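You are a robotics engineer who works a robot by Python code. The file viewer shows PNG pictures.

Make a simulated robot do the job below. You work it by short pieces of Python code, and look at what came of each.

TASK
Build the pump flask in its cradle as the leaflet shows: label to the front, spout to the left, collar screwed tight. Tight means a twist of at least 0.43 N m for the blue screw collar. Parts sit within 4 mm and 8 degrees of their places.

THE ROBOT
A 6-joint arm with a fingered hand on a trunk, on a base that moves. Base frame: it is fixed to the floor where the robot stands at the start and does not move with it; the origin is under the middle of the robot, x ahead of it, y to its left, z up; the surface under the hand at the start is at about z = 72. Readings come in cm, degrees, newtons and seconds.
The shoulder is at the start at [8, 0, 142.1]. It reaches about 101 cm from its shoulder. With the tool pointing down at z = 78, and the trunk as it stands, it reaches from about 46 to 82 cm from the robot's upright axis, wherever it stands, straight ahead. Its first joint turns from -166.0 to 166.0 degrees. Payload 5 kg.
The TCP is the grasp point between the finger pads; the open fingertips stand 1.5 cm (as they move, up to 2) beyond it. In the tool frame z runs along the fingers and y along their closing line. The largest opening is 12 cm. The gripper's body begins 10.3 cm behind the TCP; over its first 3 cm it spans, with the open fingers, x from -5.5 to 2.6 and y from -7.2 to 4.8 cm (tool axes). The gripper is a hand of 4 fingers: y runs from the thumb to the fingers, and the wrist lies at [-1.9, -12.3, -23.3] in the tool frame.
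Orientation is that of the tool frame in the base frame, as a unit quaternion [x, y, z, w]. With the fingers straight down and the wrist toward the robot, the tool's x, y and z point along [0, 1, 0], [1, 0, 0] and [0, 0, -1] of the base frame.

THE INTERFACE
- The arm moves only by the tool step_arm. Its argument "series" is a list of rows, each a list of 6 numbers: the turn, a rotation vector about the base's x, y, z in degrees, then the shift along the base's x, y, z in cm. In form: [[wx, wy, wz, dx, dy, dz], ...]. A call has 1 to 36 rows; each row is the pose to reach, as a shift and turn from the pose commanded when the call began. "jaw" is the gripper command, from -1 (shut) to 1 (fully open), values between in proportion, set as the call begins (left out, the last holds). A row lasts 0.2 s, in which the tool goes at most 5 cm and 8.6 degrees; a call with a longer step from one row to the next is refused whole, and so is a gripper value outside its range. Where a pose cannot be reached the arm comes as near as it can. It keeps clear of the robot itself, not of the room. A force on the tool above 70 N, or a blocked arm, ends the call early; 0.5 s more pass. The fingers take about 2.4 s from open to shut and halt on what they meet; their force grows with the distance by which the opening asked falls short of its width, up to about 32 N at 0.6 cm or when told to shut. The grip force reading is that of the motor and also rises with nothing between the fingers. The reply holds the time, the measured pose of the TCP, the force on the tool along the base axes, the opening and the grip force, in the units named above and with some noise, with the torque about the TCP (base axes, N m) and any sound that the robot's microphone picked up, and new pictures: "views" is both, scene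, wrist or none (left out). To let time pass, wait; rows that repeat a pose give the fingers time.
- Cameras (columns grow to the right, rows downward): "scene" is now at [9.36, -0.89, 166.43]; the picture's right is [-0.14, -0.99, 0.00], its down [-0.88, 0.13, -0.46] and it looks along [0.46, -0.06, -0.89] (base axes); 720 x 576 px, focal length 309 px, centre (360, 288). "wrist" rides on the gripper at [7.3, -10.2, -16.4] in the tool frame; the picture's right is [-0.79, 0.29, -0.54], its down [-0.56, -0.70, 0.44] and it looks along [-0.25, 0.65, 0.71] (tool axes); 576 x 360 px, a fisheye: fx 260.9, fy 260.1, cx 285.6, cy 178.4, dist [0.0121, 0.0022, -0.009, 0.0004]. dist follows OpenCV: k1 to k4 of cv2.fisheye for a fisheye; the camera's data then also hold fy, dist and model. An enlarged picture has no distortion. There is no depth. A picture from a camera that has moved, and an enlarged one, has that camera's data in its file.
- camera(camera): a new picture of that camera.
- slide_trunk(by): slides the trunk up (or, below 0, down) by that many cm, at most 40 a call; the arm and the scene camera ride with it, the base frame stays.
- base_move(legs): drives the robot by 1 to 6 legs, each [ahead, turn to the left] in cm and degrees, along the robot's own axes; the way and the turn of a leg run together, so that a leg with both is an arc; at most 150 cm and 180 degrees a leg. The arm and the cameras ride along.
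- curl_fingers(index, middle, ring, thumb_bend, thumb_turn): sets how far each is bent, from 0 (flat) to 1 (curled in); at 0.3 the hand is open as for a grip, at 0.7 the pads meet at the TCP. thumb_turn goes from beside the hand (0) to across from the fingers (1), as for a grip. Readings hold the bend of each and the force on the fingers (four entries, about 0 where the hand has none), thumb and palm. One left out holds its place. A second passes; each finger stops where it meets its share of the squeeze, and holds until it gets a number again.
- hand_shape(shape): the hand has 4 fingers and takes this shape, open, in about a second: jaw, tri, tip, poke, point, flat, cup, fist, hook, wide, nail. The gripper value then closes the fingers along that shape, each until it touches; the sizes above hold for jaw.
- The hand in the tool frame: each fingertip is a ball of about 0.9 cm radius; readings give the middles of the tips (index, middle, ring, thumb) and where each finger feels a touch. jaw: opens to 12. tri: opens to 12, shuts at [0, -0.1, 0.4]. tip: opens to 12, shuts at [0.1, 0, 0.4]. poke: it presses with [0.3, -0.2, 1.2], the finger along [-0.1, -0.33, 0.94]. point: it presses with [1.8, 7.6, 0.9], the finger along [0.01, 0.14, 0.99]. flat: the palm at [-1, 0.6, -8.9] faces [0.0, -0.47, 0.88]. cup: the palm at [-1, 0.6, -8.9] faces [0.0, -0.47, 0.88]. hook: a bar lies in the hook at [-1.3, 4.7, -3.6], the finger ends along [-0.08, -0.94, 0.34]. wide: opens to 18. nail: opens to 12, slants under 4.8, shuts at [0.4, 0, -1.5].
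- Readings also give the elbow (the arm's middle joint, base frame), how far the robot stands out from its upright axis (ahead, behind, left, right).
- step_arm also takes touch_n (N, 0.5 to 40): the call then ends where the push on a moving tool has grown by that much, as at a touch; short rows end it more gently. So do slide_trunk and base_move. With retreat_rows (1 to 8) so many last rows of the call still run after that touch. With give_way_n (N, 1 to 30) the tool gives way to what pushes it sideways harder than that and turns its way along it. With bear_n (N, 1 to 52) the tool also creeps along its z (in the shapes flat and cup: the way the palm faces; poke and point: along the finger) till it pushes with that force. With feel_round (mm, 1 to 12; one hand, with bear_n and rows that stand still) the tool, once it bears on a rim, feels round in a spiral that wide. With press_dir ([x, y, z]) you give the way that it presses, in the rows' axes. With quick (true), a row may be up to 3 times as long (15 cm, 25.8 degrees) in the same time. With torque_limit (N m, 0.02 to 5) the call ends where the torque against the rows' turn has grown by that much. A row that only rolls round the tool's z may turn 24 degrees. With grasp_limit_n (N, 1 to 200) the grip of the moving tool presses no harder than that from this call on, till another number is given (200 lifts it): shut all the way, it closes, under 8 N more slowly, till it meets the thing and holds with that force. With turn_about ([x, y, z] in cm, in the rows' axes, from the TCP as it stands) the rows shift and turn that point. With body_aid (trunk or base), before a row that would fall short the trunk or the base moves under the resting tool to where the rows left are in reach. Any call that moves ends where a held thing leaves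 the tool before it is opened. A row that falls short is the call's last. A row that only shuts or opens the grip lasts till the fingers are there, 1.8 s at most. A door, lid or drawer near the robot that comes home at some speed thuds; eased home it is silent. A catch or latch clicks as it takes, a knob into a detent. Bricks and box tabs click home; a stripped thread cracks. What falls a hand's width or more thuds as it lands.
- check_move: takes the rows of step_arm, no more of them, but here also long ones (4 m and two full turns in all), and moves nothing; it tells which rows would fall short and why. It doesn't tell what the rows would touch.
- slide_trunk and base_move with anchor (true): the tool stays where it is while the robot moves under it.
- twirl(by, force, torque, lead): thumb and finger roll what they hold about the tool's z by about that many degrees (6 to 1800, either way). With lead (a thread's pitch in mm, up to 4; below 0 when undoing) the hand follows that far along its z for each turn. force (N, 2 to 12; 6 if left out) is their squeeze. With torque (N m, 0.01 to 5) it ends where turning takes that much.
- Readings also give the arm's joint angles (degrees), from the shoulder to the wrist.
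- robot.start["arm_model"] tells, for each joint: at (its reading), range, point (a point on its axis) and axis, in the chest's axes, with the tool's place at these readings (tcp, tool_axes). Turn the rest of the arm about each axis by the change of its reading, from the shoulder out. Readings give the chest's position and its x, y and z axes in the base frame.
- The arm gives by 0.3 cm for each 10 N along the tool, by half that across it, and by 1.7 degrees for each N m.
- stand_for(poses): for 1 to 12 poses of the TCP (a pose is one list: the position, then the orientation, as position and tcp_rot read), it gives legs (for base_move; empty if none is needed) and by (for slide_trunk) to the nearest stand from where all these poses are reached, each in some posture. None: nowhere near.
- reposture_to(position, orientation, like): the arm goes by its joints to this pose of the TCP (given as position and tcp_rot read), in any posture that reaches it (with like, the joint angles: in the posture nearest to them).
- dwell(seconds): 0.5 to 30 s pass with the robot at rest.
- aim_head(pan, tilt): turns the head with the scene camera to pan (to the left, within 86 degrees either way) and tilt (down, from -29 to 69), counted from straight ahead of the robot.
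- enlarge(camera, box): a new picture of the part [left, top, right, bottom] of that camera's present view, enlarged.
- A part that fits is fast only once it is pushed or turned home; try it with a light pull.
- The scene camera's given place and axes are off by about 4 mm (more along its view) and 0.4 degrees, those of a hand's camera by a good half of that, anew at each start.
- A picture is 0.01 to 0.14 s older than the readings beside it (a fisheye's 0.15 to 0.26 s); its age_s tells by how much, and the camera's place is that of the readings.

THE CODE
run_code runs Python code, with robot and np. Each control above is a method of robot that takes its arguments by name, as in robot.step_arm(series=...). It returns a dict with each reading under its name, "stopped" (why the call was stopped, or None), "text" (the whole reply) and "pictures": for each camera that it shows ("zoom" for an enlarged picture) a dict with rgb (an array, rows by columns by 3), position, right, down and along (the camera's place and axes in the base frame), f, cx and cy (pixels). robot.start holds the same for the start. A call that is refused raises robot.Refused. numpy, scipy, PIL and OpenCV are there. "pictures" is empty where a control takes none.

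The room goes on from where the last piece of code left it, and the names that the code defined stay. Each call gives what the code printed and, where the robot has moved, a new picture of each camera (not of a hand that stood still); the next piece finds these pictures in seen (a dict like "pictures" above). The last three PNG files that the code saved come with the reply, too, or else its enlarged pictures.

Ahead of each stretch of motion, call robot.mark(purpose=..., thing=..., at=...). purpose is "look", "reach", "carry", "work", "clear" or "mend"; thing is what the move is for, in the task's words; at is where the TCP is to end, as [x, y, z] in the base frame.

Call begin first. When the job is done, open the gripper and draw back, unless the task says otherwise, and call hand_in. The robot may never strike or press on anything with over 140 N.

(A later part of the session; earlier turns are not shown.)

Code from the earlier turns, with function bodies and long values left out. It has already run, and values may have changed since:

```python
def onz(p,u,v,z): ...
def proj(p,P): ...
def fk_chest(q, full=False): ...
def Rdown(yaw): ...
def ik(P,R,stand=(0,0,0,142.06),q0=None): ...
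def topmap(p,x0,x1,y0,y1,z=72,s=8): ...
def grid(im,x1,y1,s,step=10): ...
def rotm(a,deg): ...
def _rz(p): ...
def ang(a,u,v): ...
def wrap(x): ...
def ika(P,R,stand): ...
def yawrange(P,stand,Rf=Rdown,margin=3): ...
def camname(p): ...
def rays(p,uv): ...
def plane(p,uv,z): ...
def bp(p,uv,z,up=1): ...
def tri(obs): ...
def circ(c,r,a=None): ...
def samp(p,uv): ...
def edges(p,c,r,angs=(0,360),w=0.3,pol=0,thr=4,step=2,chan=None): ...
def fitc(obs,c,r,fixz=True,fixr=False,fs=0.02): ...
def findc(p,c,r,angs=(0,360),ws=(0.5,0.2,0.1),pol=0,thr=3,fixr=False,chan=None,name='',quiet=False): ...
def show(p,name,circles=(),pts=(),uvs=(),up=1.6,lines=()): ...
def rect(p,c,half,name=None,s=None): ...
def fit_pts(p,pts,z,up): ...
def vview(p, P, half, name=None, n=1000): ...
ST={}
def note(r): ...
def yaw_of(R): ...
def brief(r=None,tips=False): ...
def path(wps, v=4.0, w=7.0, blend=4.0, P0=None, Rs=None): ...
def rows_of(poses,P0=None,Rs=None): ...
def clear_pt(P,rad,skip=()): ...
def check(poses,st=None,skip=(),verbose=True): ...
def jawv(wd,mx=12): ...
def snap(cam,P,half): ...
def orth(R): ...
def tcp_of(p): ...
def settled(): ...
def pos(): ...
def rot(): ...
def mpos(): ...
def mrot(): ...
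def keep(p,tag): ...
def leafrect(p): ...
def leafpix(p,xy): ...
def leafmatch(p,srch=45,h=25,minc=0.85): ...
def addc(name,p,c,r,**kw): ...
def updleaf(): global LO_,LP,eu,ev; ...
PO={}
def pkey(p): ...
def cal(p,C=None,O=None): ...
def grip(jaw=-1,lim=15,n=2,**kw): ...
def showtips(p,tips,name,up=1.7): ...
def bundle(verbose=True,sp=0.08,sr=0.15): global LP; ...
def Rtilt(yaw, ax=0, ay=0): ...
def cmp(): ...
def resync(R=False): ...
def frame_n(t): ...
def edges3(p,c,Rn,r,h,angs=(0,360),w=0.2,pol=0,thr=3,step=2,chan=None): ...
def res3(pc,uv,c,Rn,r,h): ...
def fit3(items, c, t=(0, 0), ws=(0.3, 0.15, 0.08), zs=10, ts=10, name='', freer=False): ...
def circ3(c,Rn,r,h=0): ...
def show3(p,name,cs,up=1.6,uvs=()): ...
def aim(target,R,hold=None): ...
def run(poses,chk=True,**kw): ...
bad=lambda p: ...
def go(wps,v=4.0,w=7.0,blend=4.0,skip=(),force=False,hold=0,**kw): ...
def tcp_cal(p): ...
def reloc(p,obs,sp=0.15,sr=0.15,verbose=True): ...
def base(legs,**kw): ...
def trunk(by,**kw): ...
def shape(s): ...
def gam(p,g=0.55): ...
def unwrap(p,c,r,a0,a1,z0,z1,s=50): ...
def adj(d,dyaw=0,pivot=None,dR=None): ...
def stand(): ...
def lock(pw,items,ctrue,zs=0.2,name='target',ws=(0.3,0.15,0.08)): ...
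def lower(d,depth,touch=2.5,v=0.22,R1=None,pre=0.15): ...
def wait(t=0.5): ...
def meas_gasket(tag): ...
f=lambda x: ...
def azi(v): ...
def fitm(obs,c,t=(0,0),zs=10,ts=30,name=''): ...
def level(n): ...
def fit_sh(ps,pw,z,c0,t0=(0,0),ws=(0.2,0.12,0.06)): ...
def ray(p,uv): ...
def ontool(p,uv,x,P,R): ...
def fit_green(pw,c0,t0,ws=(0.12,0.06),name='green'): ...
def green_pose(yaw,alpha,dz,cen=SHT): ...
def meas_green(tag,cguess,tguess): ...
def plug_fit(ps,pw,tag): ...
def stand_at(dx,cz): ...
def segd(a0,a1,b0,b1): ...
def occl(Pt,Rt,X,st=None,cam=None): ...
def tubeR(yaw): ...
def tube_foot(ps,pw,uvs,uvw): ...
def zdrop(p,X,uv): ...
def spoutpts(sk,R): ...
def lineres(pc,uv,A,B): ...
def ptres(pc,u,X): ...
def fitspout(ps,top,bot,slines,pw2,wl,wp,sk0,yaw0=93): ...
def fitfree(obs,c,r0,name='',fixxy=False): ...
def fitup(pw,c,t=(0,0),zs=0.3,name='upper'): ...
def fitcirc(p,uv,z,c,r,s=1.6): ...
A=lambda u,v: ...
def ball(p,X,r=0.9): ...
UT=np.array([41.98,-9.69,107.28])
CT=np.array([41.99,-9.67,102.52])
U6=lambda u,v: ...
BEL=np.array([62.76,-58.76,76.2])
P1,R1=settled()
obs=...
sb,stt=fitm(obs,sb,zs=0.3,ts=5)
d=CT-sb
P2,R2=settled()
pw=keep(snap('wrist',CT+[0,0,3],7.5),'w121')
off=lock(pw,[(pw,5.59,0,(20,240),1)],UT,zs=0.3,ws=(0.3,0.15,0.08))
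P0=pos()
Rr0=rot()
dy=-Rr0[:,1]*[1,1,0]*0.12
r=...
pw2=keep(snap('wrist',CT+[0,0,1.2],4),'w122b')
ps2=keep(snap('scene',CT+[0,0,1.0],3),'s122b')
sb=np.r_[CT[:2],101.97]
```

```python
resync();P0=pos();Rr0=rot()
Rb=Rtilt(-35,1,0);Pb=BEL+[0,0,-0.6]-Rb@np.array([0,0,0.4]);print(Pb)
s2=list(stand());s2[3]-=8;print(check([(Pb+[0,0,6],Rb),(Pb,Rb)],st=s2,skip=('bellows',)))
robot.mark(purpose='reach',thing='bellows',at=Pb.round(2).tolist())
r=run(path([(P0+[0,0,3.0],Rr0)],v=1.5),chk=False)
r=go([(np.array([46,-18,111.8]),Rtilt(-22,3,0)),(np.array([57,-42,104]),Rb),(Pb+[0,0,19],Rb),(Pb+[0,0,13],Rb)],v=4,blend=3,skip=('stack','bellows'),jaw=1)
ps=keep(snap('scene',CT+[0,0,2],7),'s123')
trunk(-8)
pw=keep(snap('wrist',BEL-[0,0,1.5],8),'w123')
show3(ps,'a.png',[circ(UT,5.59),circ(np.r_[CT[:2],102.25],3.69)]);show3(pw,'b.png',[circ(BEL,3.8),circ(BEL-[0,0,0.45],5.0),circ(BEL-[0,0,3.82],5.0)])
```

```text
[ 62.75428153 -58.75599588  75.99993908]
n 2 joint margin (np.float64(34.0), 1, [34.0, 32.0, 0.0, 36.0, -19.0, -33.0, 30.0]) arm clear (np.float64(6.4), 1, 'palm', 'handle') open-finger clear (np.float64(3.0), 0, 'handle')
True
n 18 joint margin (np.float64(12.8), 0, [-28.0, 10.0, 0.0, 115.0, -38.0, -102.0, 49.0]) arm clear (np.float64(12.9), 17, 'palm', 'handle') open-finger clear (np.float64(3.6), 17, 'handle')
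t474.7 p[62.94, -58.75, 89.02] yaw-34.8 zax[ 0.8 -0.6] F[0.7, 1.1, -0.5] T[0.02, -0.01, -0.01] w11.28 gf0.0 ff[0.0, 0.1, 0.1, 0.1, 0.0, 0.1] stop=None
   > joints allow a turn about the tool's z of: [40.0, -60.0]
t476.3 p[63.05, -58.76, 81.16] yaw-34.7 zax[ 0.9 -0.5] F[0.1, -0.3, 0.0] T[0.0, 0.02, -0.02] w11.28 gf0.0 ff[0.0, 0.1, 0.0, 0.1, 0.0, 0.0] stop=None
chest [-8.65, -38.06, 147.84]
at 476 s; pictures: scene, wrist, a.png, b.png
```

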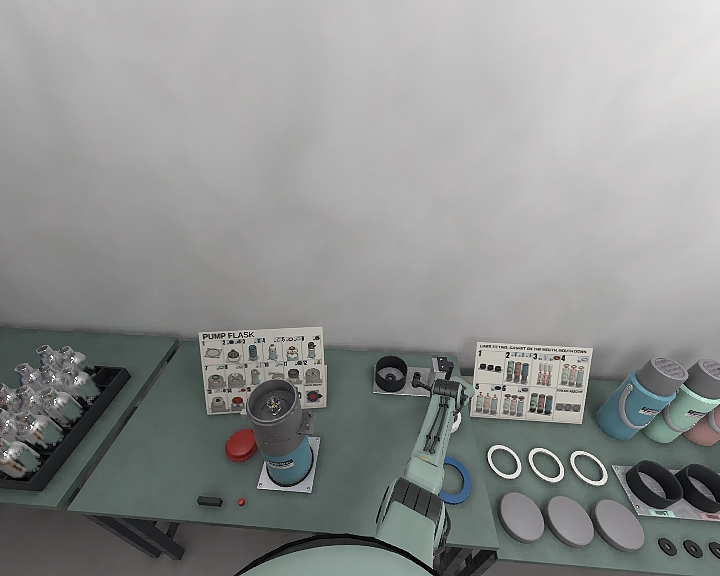

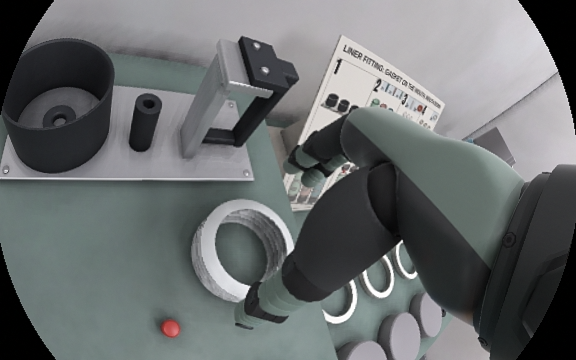

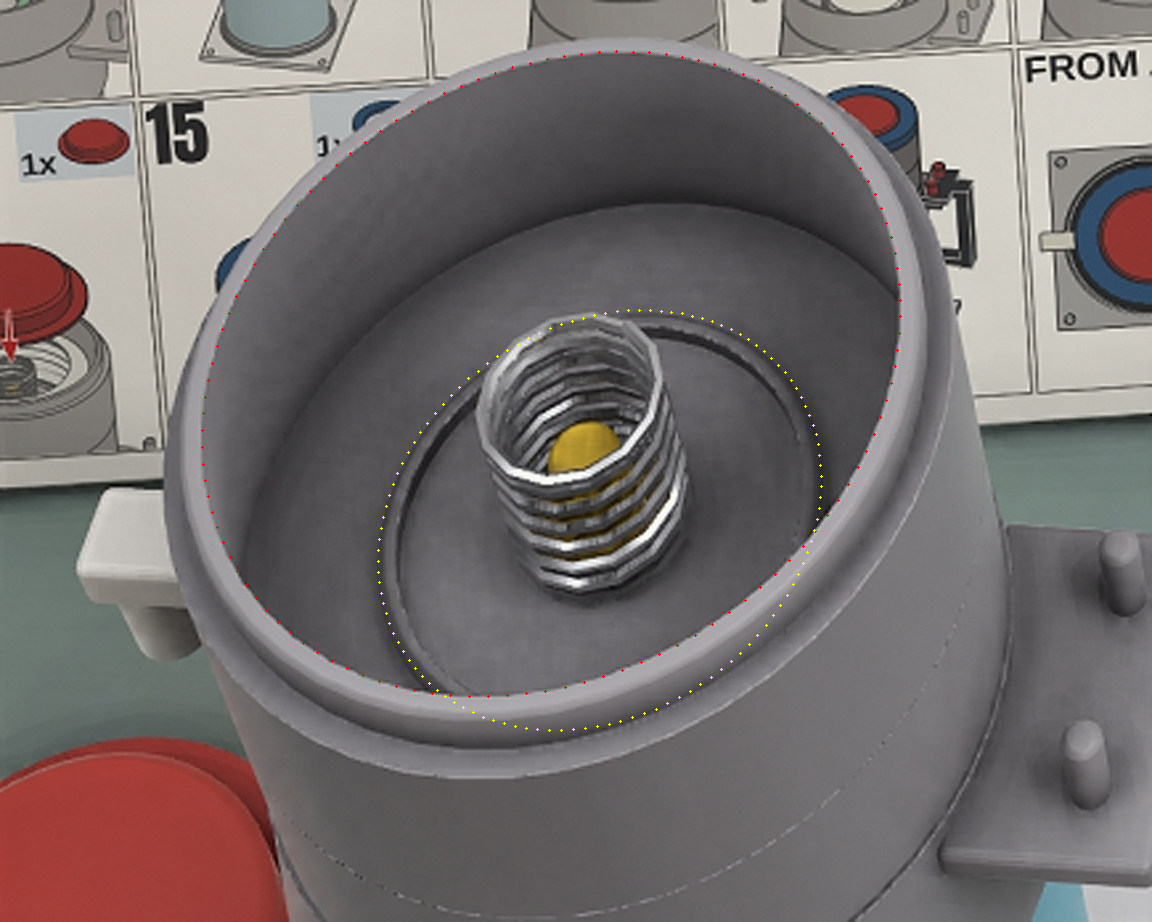

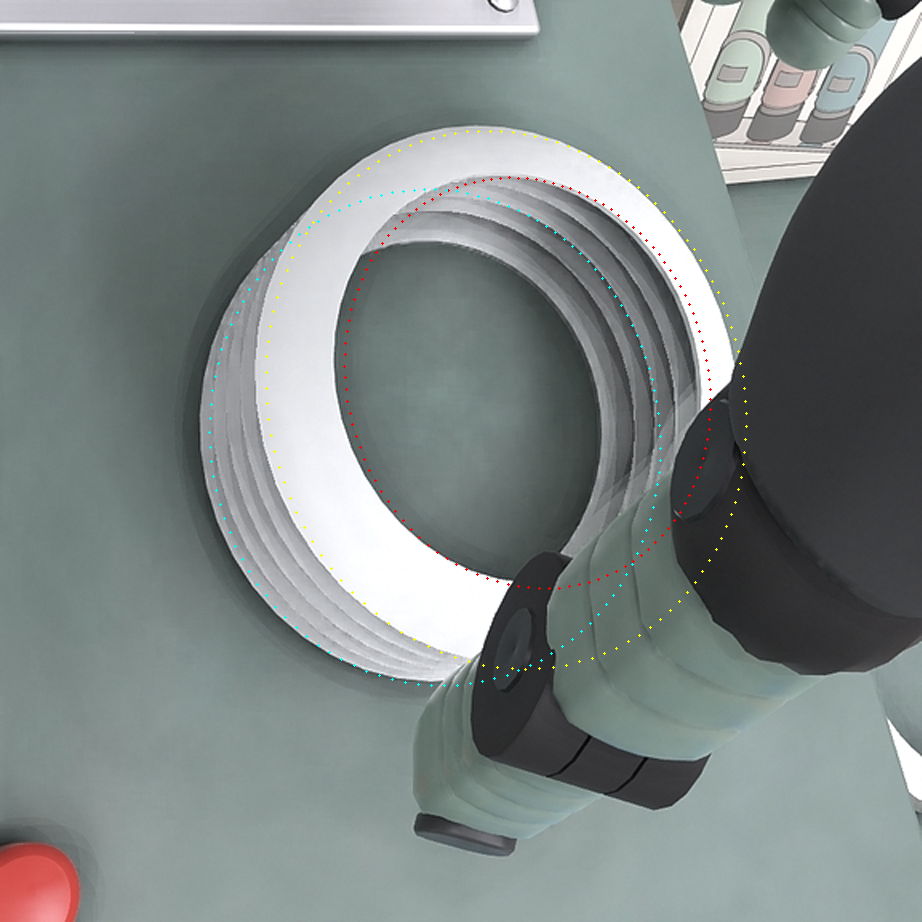

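```python
keep(snap('wrist',[76.2,-59,80],10),'handW3');keep(snap('wrist',[76.2,-58,86],4.5),'handW4');keep(snap('wrist',[56.6,-50.3,72.7],2.5),'cap2W')
def itB(p,a1=(0,360),a2=(30,170),a3=(70,160)): return [(p,3.8,0,a1,1),(p,5.0,-0.45,a2,-1),(p,5.0,-3.82,a3,-1)]
cb,Rnb,E=fit3(itB(pw,(-60,190)),BEL+[0,0.2,0],ws=(0.3,0.15,0.08),zs=0.3,ts=0.05)
a=fitcirc(pw,[(360,254),(410,241),(480,252),(545,295),(590,370),(602,440),(590,505)],72.0,BEL,3.8);print(a)
P1,R1=settled();print(P1,ST['fingertips'])
Pb=np.r_[cb[:2],75.55]-Rb@np.array([0,0.1,0.4]);print(Pb)
resync()
r=go([(Pb,Rb)],v=1.2,hold=3,skip=('bellows',));brief(r,True);tips=np.array(r['fingertips']);P1,R1=settled();print(P1)
pw=keep(snap('wrist',BEL-[0,0,1.5],8),'w124')
cb1,Rnb,E=fit3(itB(pw,(-20,160),(30,150),(70,140)),cb,ws=(0.3,0.15,0.08),zs=0.3,ts=0.05);print('in tool',R1.T@(cb1-P1))
show3(pw,'b.png',[circ(cb1,3.8),circ(cb1-[0,0,0.45],5.0),circ(cb1-[0,0,3.82],5.0)]+[ball(pw,P1+R1@t) for t in tips[[0,1,3]]])
```

```text
c [ 62.934 -58.684  75.875] tilt(rx,ry) [0.07 0.03] dr -0.0 n 220 [114, 66, 45] rms 0.015
[ 62.803 -58.547   3.893]
[ 62.76996482 -58.53752783  81.23570835] [[1.24, 6.87, 0.34], [-1.21, 6.88, 0.49], [-3.28, -0.78, -6.62], [0.14, -6.95, 0.24]]
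[ 62.84671808 -58.62291042  75.94819384]
n 7 joint margin (np.float64(33.6), 6, [34.0, 32.0, 0.0, 36.0, -20.0, -33.0, 30.0]) arm clear (np.float64(6.3), 6, 'palm', 'handle') open-finger clear (np.float64(2.8), 1, 'handle')
t480.9 p[62.99, -58.7, 75.92] yaw-35.3 zax[ 0.7 -0.7] F[-0.2, -0.1, -0.2] T[0.03, 0.01, -0.01] w11.28 gf0.0 ff[0.0, 0.0, 0.1, 0.1, 0.0, 0.0] stop=None
   > mean force: [0.11, -0.26, 0.13]
   > joints allow a turn about the tool's z of: [20.0, -10.0]
t480.9 p[62.99, -58.7, 75.92] yaw-35.3 zax[ 0.7 -0.7] F[-0.2, -0.1, -0.2] T[0.03, 0.01, -0.01] w11.28 gf0.0 ff[0.0, 0.0, 0.1, 0.1, 0.0, 0.0] stop=None
   tips [[1.24, 6.87, 0.34], [-1.21, 6.88, 0.49], [-3.28, -0.78, -6.62], [0.14, -6.95, 0.24]] bend [0.31, 0.3, 0.95, 0.34, 0.97]
   > mean force: [0.11, -0.26, 0.13]
   > joints allow a turn about the tool's z of: [20.0, -10.0]
[ 63.02039818 -58.67748155  75.92556872]
 c [ 63.185 -58.751  75.948] tilt(rx,ry) [0.04 0.02] dr -0.0 n 163 [86, 55, 35] rms 0.013
in tool [ 0.03515802  0.17695364 -0.01904077]
at 481 s; pictures: scene, wrist, b.png
```

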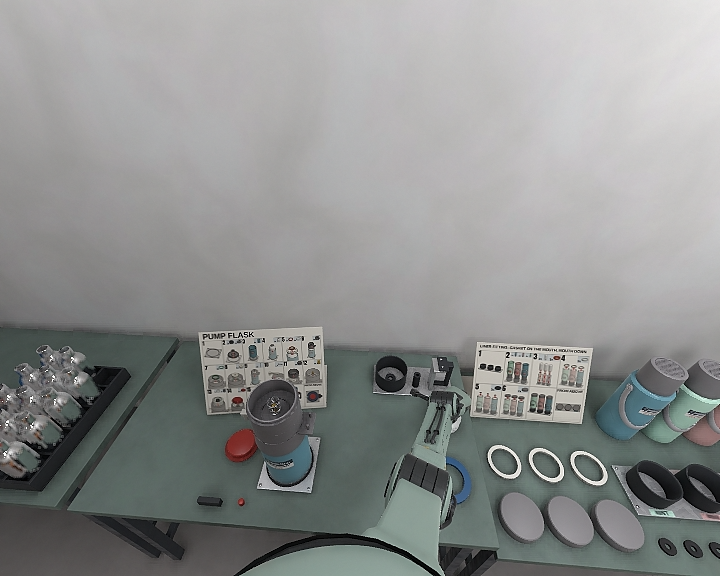

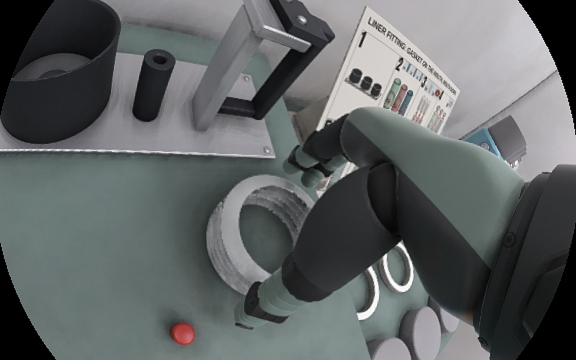

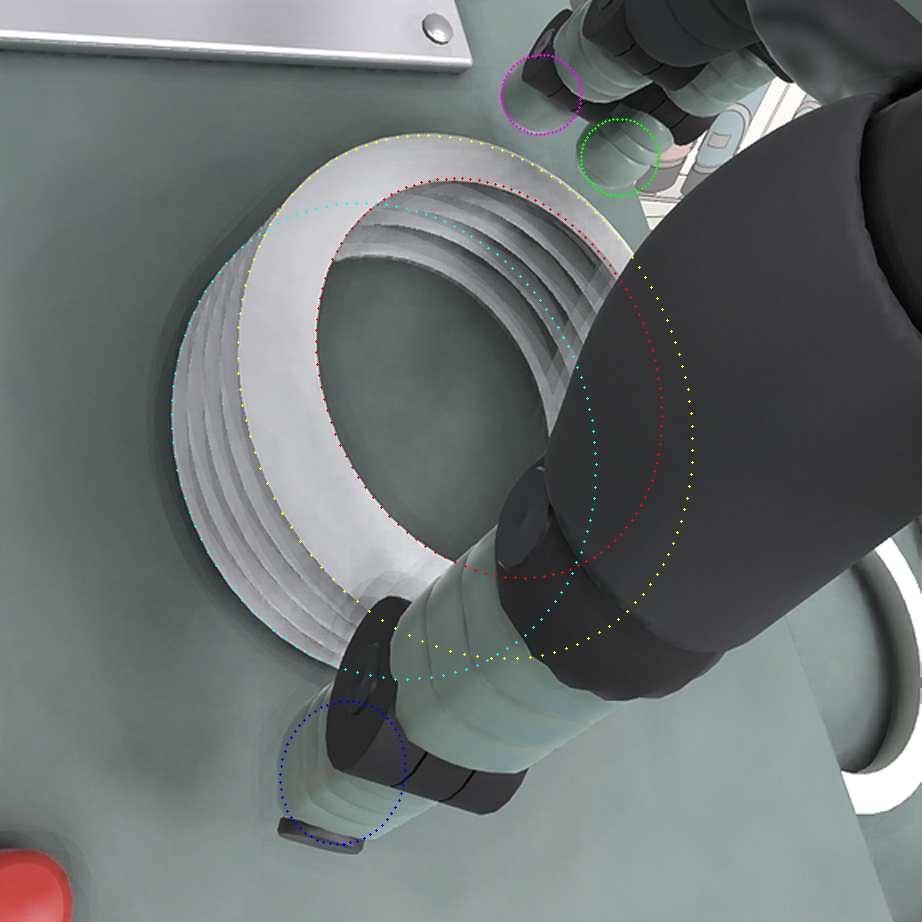

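```python
resync()
r=run(path([(pos()+[0.08,-0.05,-0.2],rot())],v=0.3),chk=False)
r=grip(-1,8,2);P0,Rr0=settled()
robot.mark(purpose='carry',thing='bellows',at=[42.0,-9.65,108.8])
pw0=keep(snap('wrist',BEL-[0,0,1.5],8),'w125')
c0,Rn0,E=fit3(itB(pw0,(20,160),(50,150),(70,140)),cb1,ws=(0.3,0.15,0.08),zs=0.3,ts=10)
resync()
r=go([(pos()+[0,0,1.5],rot())],v=0.5,hold=3,skip=('bellows',));brief(r,True);P1,R1=settled()
pw=keep(snap('wrist',BEL,8),'w126')
c1,Rn1,E=fit3(itB(pw,(20,160),(50,150),(70,140)),c0+P1-P0,ws=(0.3,0.15,0.08),zs=0.3,ts=10)
print(Rr0.T@(c0-P0),R1.T@(c1-P1))
show3(pw,'b.png',[circ3(c1,Rn1,3.8,0),circ3(c1,Rn1,5,-0.45),circ3(c1,Rn1,5,-3.82)],uvs=E)
```

```text
t485.0 p[63.23, -58.91, 75.52] yaw-35.3 zax[ 0.7 -0.7] F[0.0, -0.1, 0.1] T[0.02, -0.01, 0.0] w9.31 gf8.2 ff[4.1, 3.5, 0.1, 0.1, 7.5, 0.0] stop=None
   tips [[1.18, 5.92, 0.55], [-1.07, 5.8, 0.42], [-3.33, -0.77, -6.96], [0.03, -5.45, 0.33]] bend [0.37, 0.37, 0.97, 0.41, 0.99]
   > mean force: [0.15, -0.22, -0.11]
   > touch: [[1.01, 5.17, 0.34], [-0.99, 5.1, 0.45], -, [-0.04, -4.62, 0.4]]
   > joints allow a turn about the tool's z of: [20.0, -10.0]
 c [ 63.328 -59.008  75.974] tilt(rx,ry) [0.45 0.42] dr 0.0 n 147 [69, 45, 35] rms 0.006
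n 5 joint margin (np.float64(33.1), 0, [34.0, 32.0, 0.0, 35.0, -19.0, -32.0, 30.0]) arm clear (np.float64(6.3), 0, 'palm', 'handle') open-finger clear (np.float64(3.0), 4, 'handle')
t486.8 p[63.14, -58.74, 77.03] yaw-35.3 zax[ 0.7 -0.7] F[-0.4, 0.3, 0.4] T[-0.02, 0.03, -0.02] w9.3 gf8.1 ff[4.1, 3.6, 0.0, 0.0, 7.6, 0.1] stop=None
   > mean force: [0.01, 0.14, -0.25]
   > touch: [[1.04, 5.19, 0.41], [-0.9, 5.2, 0.4], -, [0.01, -4.72, 0.44]]
   > joints allow a turn about the tool's z of: [30.0, -40.0]
t486.8 p[63.14, -58.74, 77.03] yaw-35.3 zax[ 0.7 -0.7] F[-0.4, 0.3, 0.4] T[-0.02, 0.03, -0.02] w9.3 gf8.1 ff[4.1, 3.6, 0.0, 0.0, 7.6, 0.1] stop=None
   tips [[1.18, 5.92, 0.55], [-1.07, 5.8, 0.42], [-3.32, -0.58, -7.7], [0.03, -5.45, 0.33]] bend [0.37, 0.37, 1.0, 0.41, 0.99]
   > mean force: [0.01, 0.14, -0.25]
   > touch: [[1.04, 5.19, 0.41], [-0.9, 5.2, 0.4], -, [0.01, -4.72, 0.44]]
   > joints allow a turn about the tool's z of: [30.0, -40.0]
 c [ 63.33  -58.94   77.488] tilt(rx,ry) [0.11 0.67] dr 0.0 n 147 [69, 45, 35] rms 0.006
[ 0.13161731  0.53058314 -0.29444036] [ 0.12036478  0.53496392 -0.28702622]
at 487 s; pictures: scene, wrist, b.png
```

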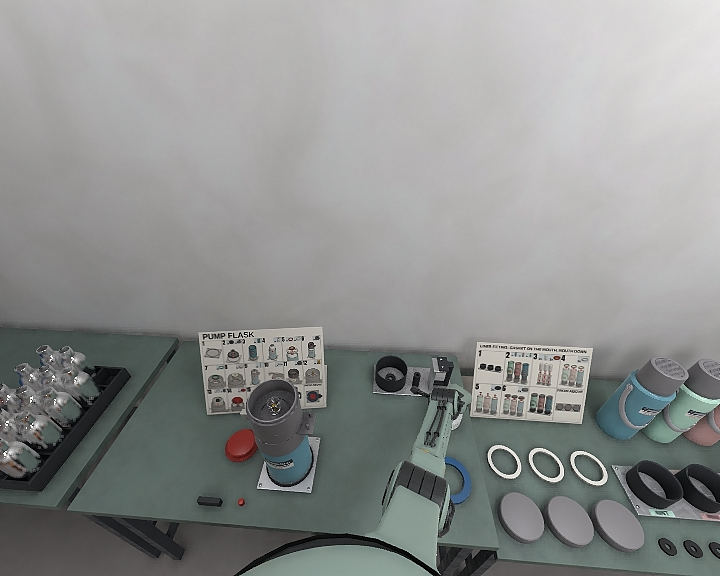

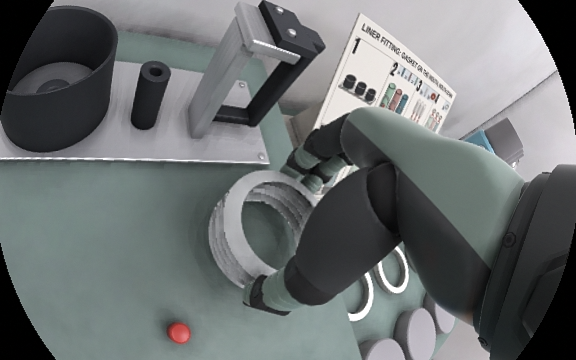

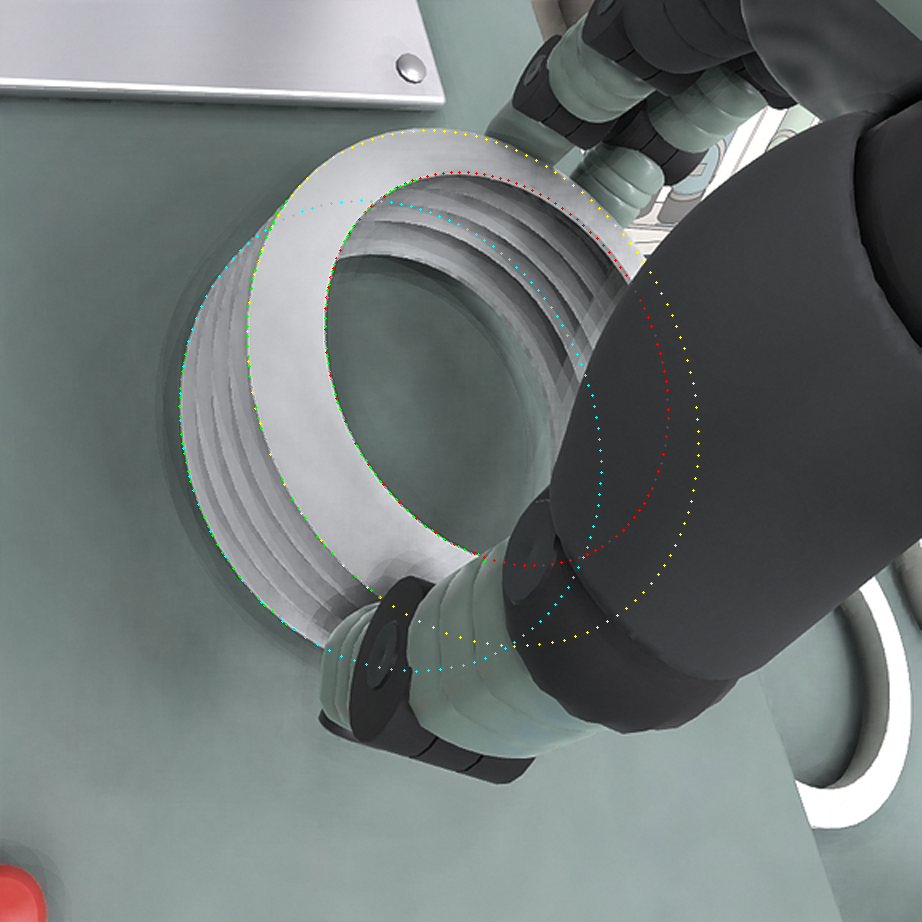

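```python
trunk(8)
HBe=np.array([0.12,0.45,-0.3]);Rb2=Rtilt(-22,1,0)
Pg=np.r_[CT[:2],107.28+0.7+4.0]-Rb2@HBe;print(Pg)
r=go([(np.array([60,-48,103]),Rtilt(-31,1,0)),(np.array([51,-26,113.3]),Rb2),(Pg+[0,0,1.4],Rb2),(Pg,Rb2)],v=3.6,blend=2.5,hold=3,skip=('stack','bellows'))
P1,R1=settled();print(P1)
ps=keep(snap('scene',UT+[0,0,1.5],8),'s127');pw=keep(snap('wrist',UT+[0,0,1.5],9),'w127')
c1=P1+R1@HBe
for p,n in ((ps,'a.png'),(pw,'b.png')): show3(p,n,[circ(UT,5.93),circ(c1,3.8),circ(c1-[0,0,0.45],5),circ(c1-[0,0,3.82],5)])
```

```text
t488.4 p[63.11, -58.85, 85.11] yaw-35.3 zax[ 0.7 -0.7] F[-1.2, 0.5, -0.5] T[0.02, 0.05, 0.02] w9.3 gf8.3 ff[4.1, 3.7, 0.0, 0.0, 7.7, 0.0] stop=None
   > touch: [[1.04, 5.28, 0.38], [-0.96, 5.13, 0.39], -, [0.0, -4.7, 0.38]]
chest [-8.64, -37.91, 155.76]
[ 41.5327325   -9.61467611 111.67219211]
n 21 joint margin (np.float64(6.9), 19, [-29.0, 13.0, 0.0, 116.0, -36.0, -108.0, 48.0]) arm clear (np.float64(11.0), 0, 'palm', 'handle') open-finger clear (np.float64(2.7), 0, 'handle')
t493.2 p[41.74, -9.54, 111.71] yaw-21.9 zax[1.1 0. ] F[-0.1, 0.1, 0.3] T[-0.01, 0.01, -0.01] w9.3 gf8.2 ff[4.0, 3.6, 0.0, 0.0, 7.4, 0.1] stop=None
   > mean force: [0.05, 0.09, -0.46]
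   > touch: [[0.99, 5.2, 0.43], [-0.88, 5.15, 0.42], -, [0.07, -4.58, 0.4]]
   > joints allow a turn about the tool's z of: [20.0, -130.0]
[ 41.50533655  -9.54363215 111.67115688]
at 493 s; pictures: scene, wrist, a.png, b.png
```

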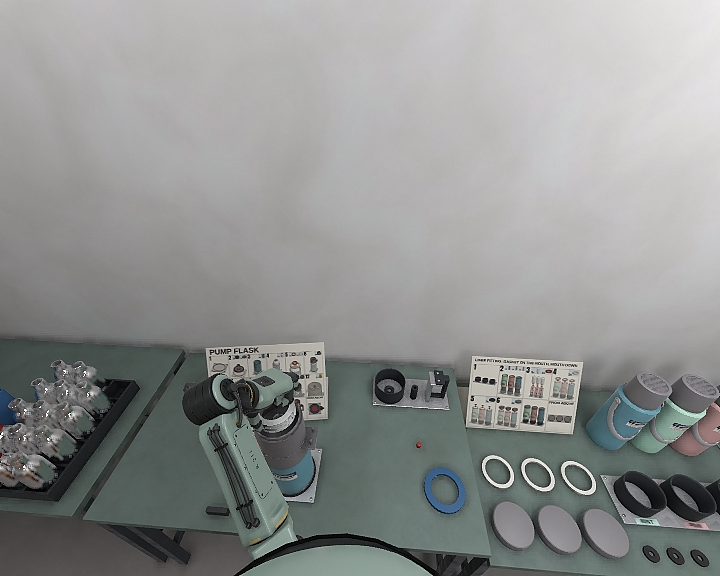

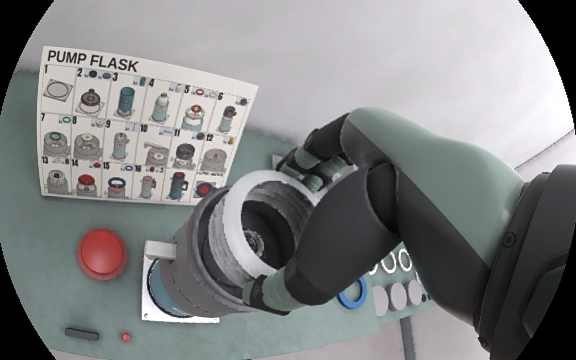

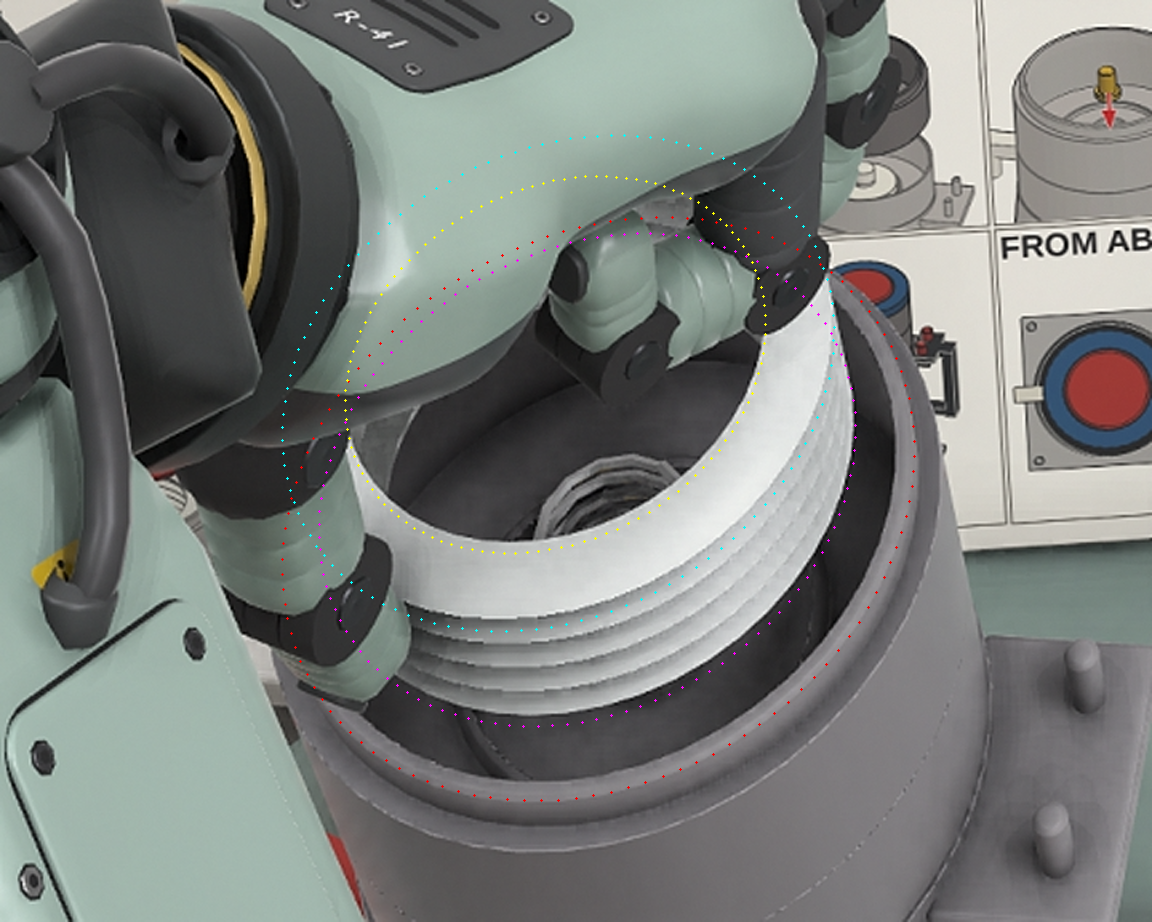

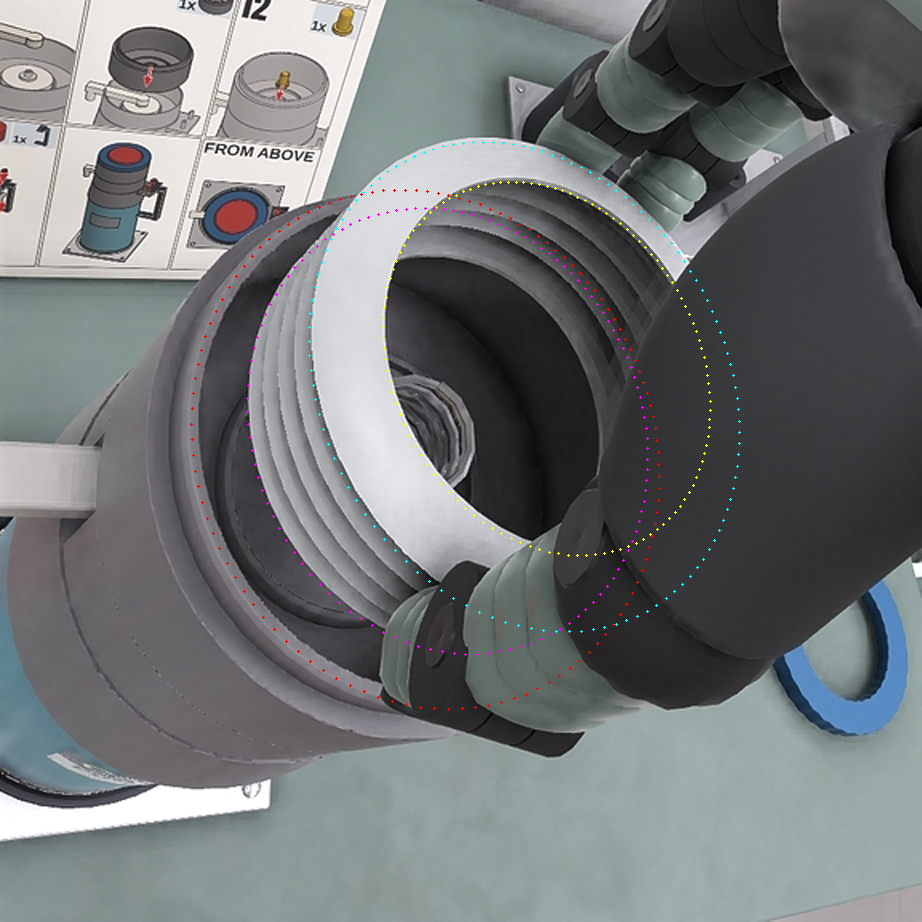

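```python
def measbel(ps,pw,c1):
    PO.clear()
    cU,_,E=fit3([(ps,5.59,0,(165,315),1)],UT,ws=(0.15,0.08),zs=0.003,ts=0.02,name='rim scene')
    off=lock(pw,[(pw,5.59,0,(50,165),1)],UT,zs=0.1,ws=(0.3,0.15,0.08));print('off',off.round(2))
    its=[(ps,3.8,0,(150,290),1),(ps,5.0,-0.45,(185,300),-1)]+itB(pw,(-10,160),(30,150),(70,140))[:2]
    c,Rn,E=fit3(its,c1+off+[0.12,0,0.05],ws=(0.3,0.15,0.08),name='bellows',freer=True)
    for p,n,e in ((ps,'a.png',E[:2]),(pw,'b.png',E[2:])): show3(p,n,[circ(UT,5.59),circ3(c,Rn,3.8,0),circ3(c,Rn,5,-0.45),circ3(c,Rn,5,-3.7)],uvs=e)
    PO.clear();return c,Rn,cU
c,Rn,cU=measbel(ps,pw,c1);bot=c-Rn[:,2]*4;print('bottom',bot.round(2),'delta',(CT-bot).round(2))
```

```text
rim scene c [ 41.989  -9.664 107.28 ] tilt(rx,ry) [-0. -0.] dr 0.0 n 75 [75] rms 0.008
target c [ 41.926  -9.501 107.243] tilt(rx,ry) [-0.  0.] dr -0.0 n 58 [58] rms 0.007
off [ 0.05 -0.19  0.04]
bellows c [ 41.933  -9.644 112.369] tilt(rx,ry) [0.45 0.71] dr -0.026 n 261 [67, 58, 85, 60] rms 0.014
bottom [ 41.88  -9.61 108.37] delta [ 0.11 -0.06 -5.85]
at 493 s; pictures: a.png, b.png
```

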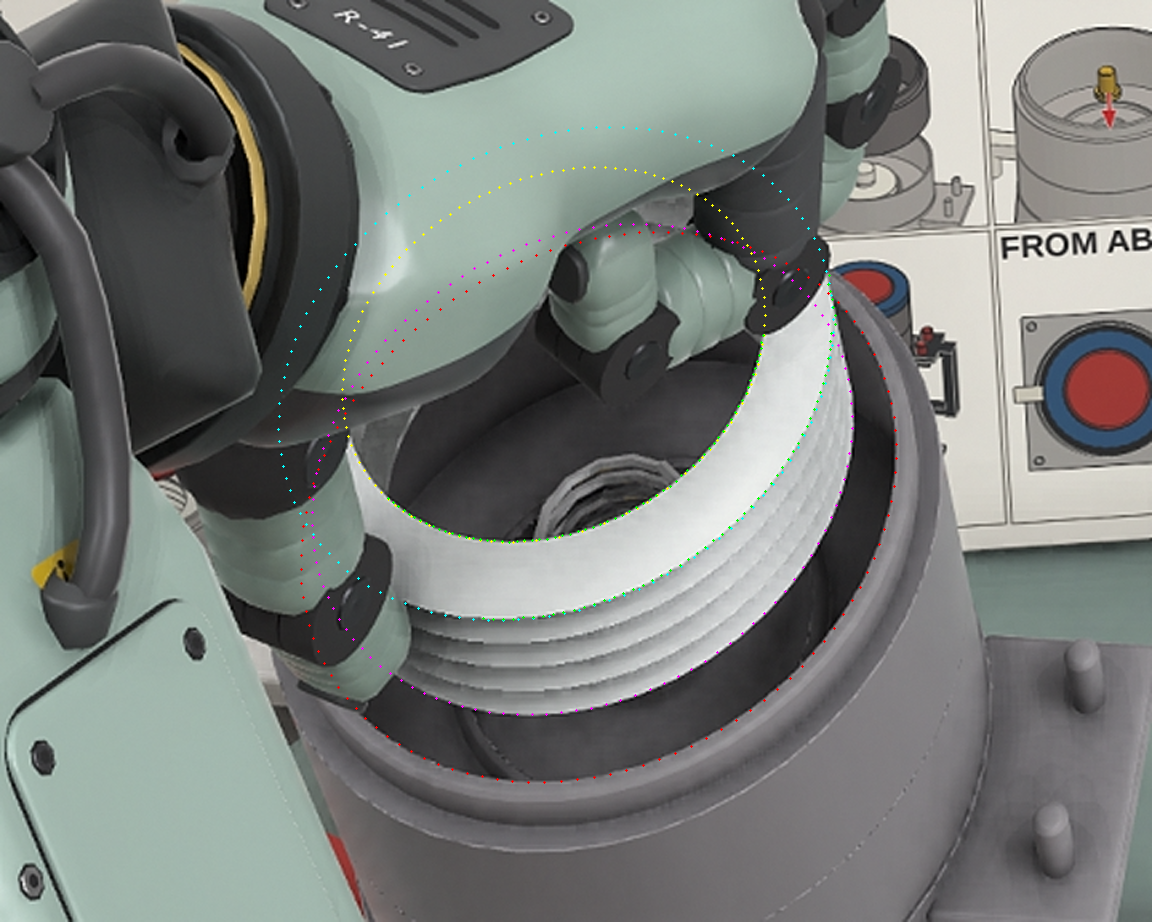

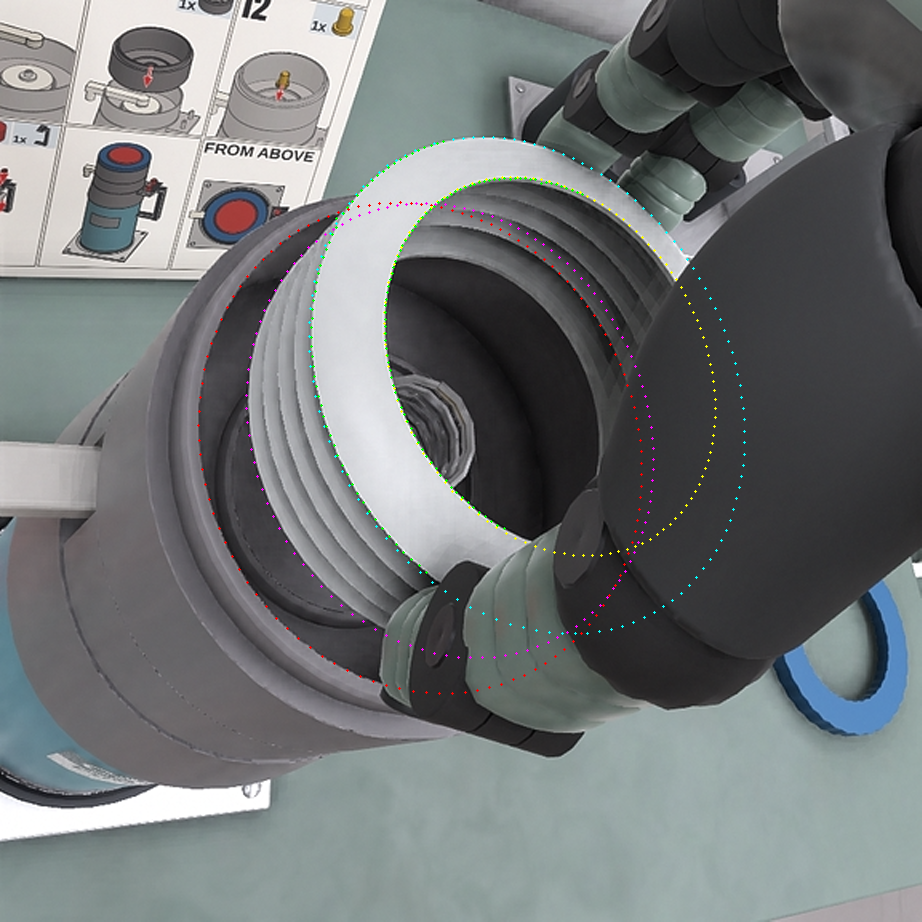

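```python
resync()
r=lower([0.06,-0.03,0],2.75,touch=1.5,v=0.4,R1=rotm([0.45,0.7,0],-0.6)@rot(),pre=0.2);wait(0.5)
P2,R2=settled();print(P2,P2-P1)
ps=keep(snap('scene',UT+[0,0,0],8),'s128');pw=keep(snap('wrist',UT+[0,0,0],9),'w128')
c,Rn,cU=measbel(ps,pw,P2+R2@HBe+[-0.1,0,0.25]);mid=c-Rn[:,2]*2;print('mid',mid.round(2),'delta',(cU-mid).round(2))
```

```text
t495.7 p[41.79, -9.66, 108.81] yaw-21.9 zax[ 1.5 -0.4] F[0.0, 0.2, -0.8] T[0.01, 0.01, 0.0] w9.3 gf8.1 ff[3.9, 3.6, 0.0, 0.0, 7.4, 0.1] stop=None
   tips [[1.18, 5.92, 0.55], [-1.07, 5.8, 0.42], [-3.32, -0.58, -7.7], [0.03, -5.45, 0.33]] bend [0.37, 0.37, 1.0, 0.41, 0.99]
   > touch: [[1.04, 5.18, 0.34], [-0.92, 5.08, 0.42], -, [-0.03, -4.56, 0.44]]
   > joints allow a turn about the tool's z of: [20.0, -130.0]
   went [ 0.06 -0.03 -2.75]
t496.2 p[41.78, -9.66, 108.82] yaw-21.9 zax[ 1.5 -0.4] F[-0.1, 0.6, -0.3] T[0.02, 0.0, 0.0] w9.3 gf8.1 ff[4.1, 3.6, 0.0, 0.1, 7.4, 0.0] stop=None
   > mean force: [-0.15, 0.16, -0.44]
   > touch: [[0.98, 5.15, 0.43], [-0.91, 5.11, 0.34], -, [0.05, -4.52, 0.43]]
[ 41.51670568  -9.63169144 109.0309428 ] [ 0.01136913 -0.08805929 -2.64021408]
rim scene c [ 41.982  -9.654 107.28 ] tilt(rx,ry) [-0. -0.] dr 0.0 n 74 [74] rms 0.009
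target c [ 41.943  -9.577 107.28 ] tilt(rx,ry) [-0. -0.] dr -0.0 n 52 [53] rms 0.006
off [ 0.04 -0.11  0.  ]
bellows c [ 41.997  -9.691 109.533] tilt(rx,ry) [0.3  0.48] dr -0.031 n 255 [67, 58, 85, 60] rms 0.013
mid [ 41.98  -9.68 107.53] delta [ 0.    0.03 -0.25]
at 496 s; pictures: scene, wrist, a.png, b.png
```

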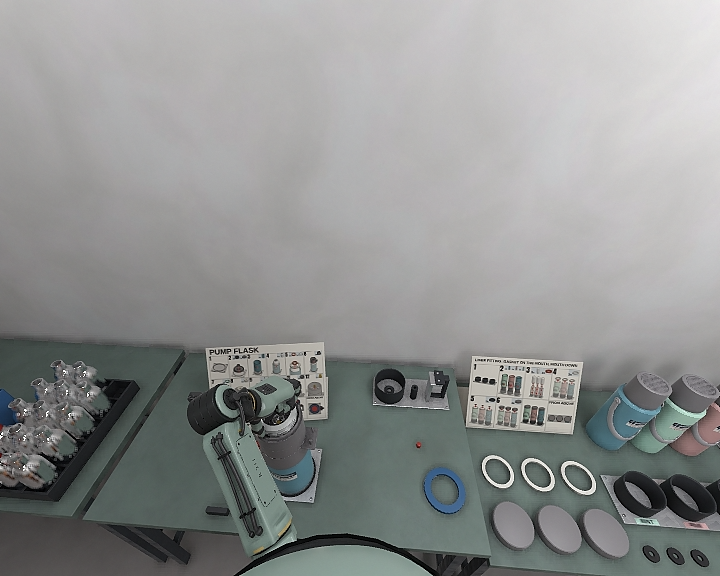

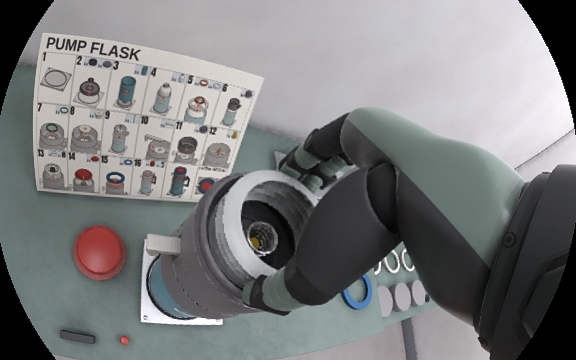

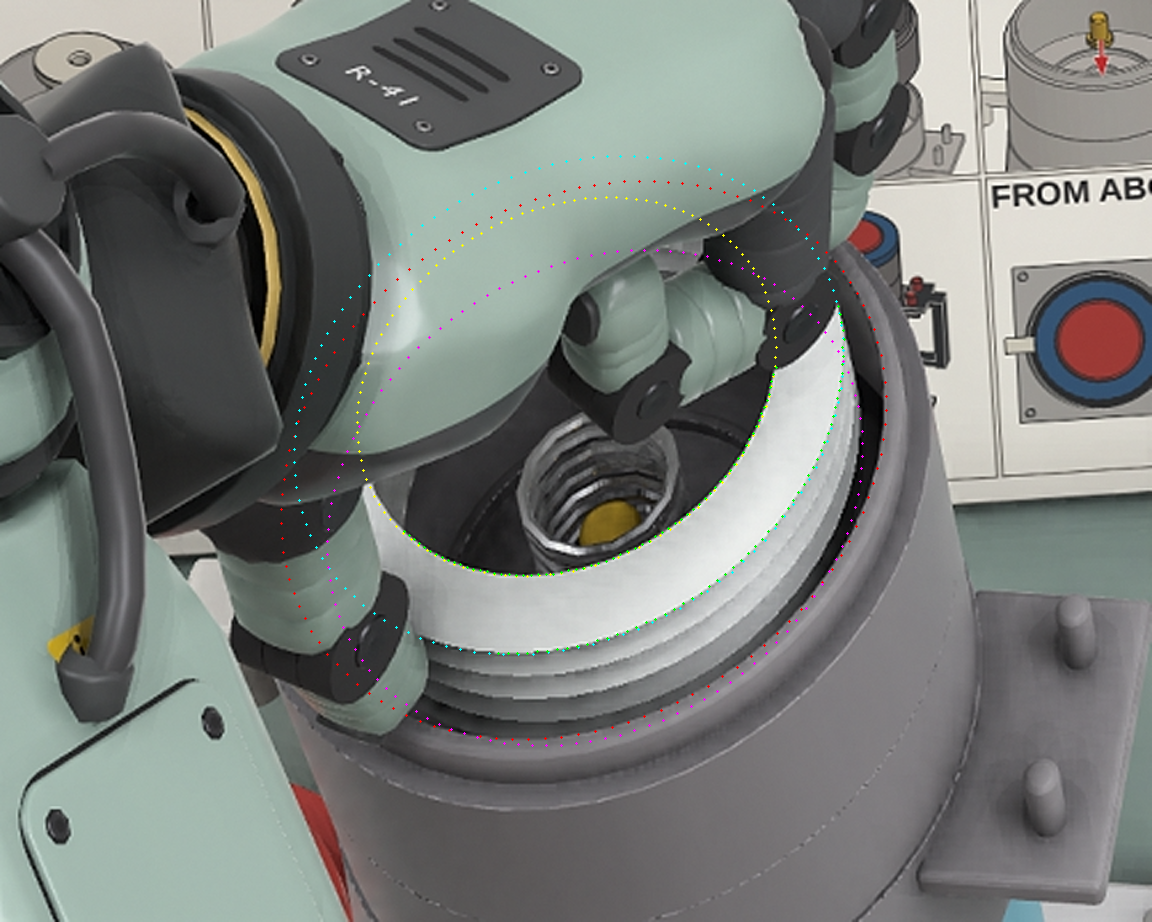

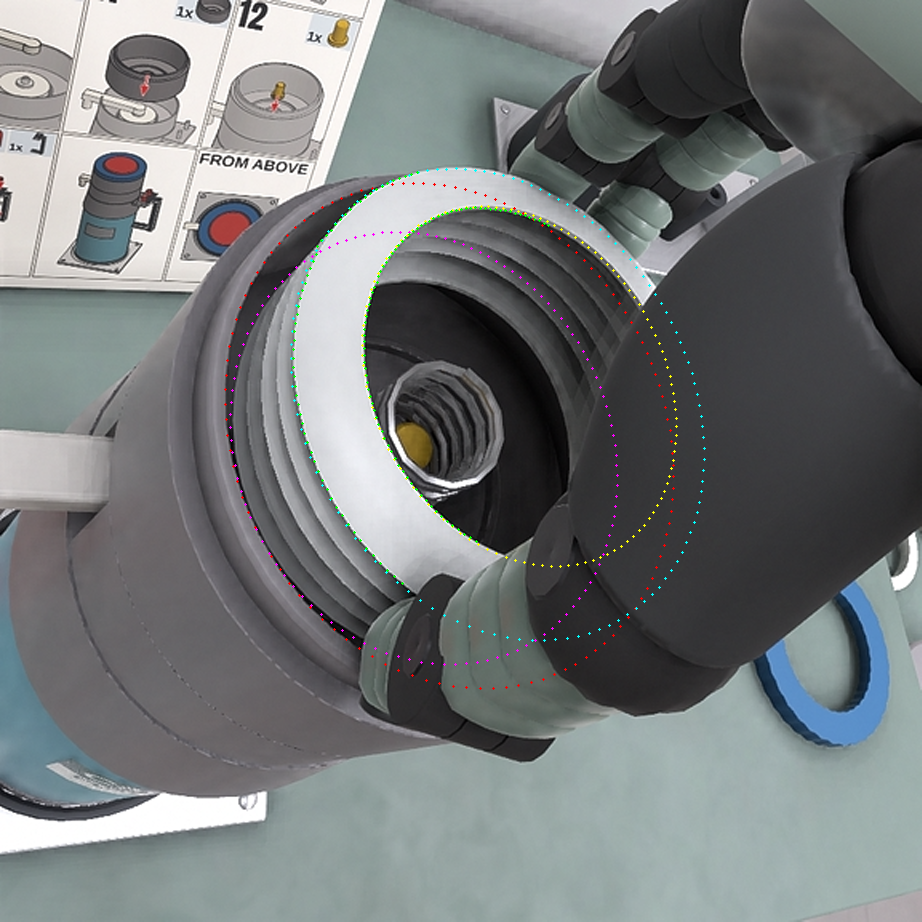

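```python
resync();P0=pos();Rr0=rot()
robot.mark(purpose='clear',thing='bellows',at=[float(P0[0]),float(P0[1]),111.0])
r=run([(P0,Rr0)]*3+path([(P0+[0,0,2.2],Rr0)],v=1.0),jaw=1,grasp_limit_n=200,chk=False);brief(r,True)
ps=keep(snap('scene',UT+[0,0,-1],8),'s129');pw=keep(snap('wrist',UT+[0,0,-1],9),'w129')
c1=np.r_[CT[:2],106.05]
for p,n in ((ps,'a.png'),(pw,'b.png')): show3(p,n,[circ(UT,5.59),circ(c1,3.78),circ(c1-[0,0,0.45],4.97),circ(c1-[0,0,4.05],3.78)])
```

```text
t503.1 p[41.8, -9.62, 111.07] yaw-21.9 zax[ 1.7 -0.2] F[0.1, -0.7, 0.7] T[0.01, 0.03, 0.0] w11.4 gf0.1 ff[0.0, 0.0, 0.0, 0.1, 0.0, 0.1] stop=None
   tips [[1.12, 6.7, 0.5], [-1.09, 6.9, 0.54], [-3.28, -0.88, -6.64], [-0.01, -7.02, 0.29]] bend [0.31, 0.3, 0.95, 0.34, 0.97]
   > joints allow a turn about the tool's z of: [20.0, -130.0]
at 503 s; pictures: scene, wrist, a.png, b.png
```

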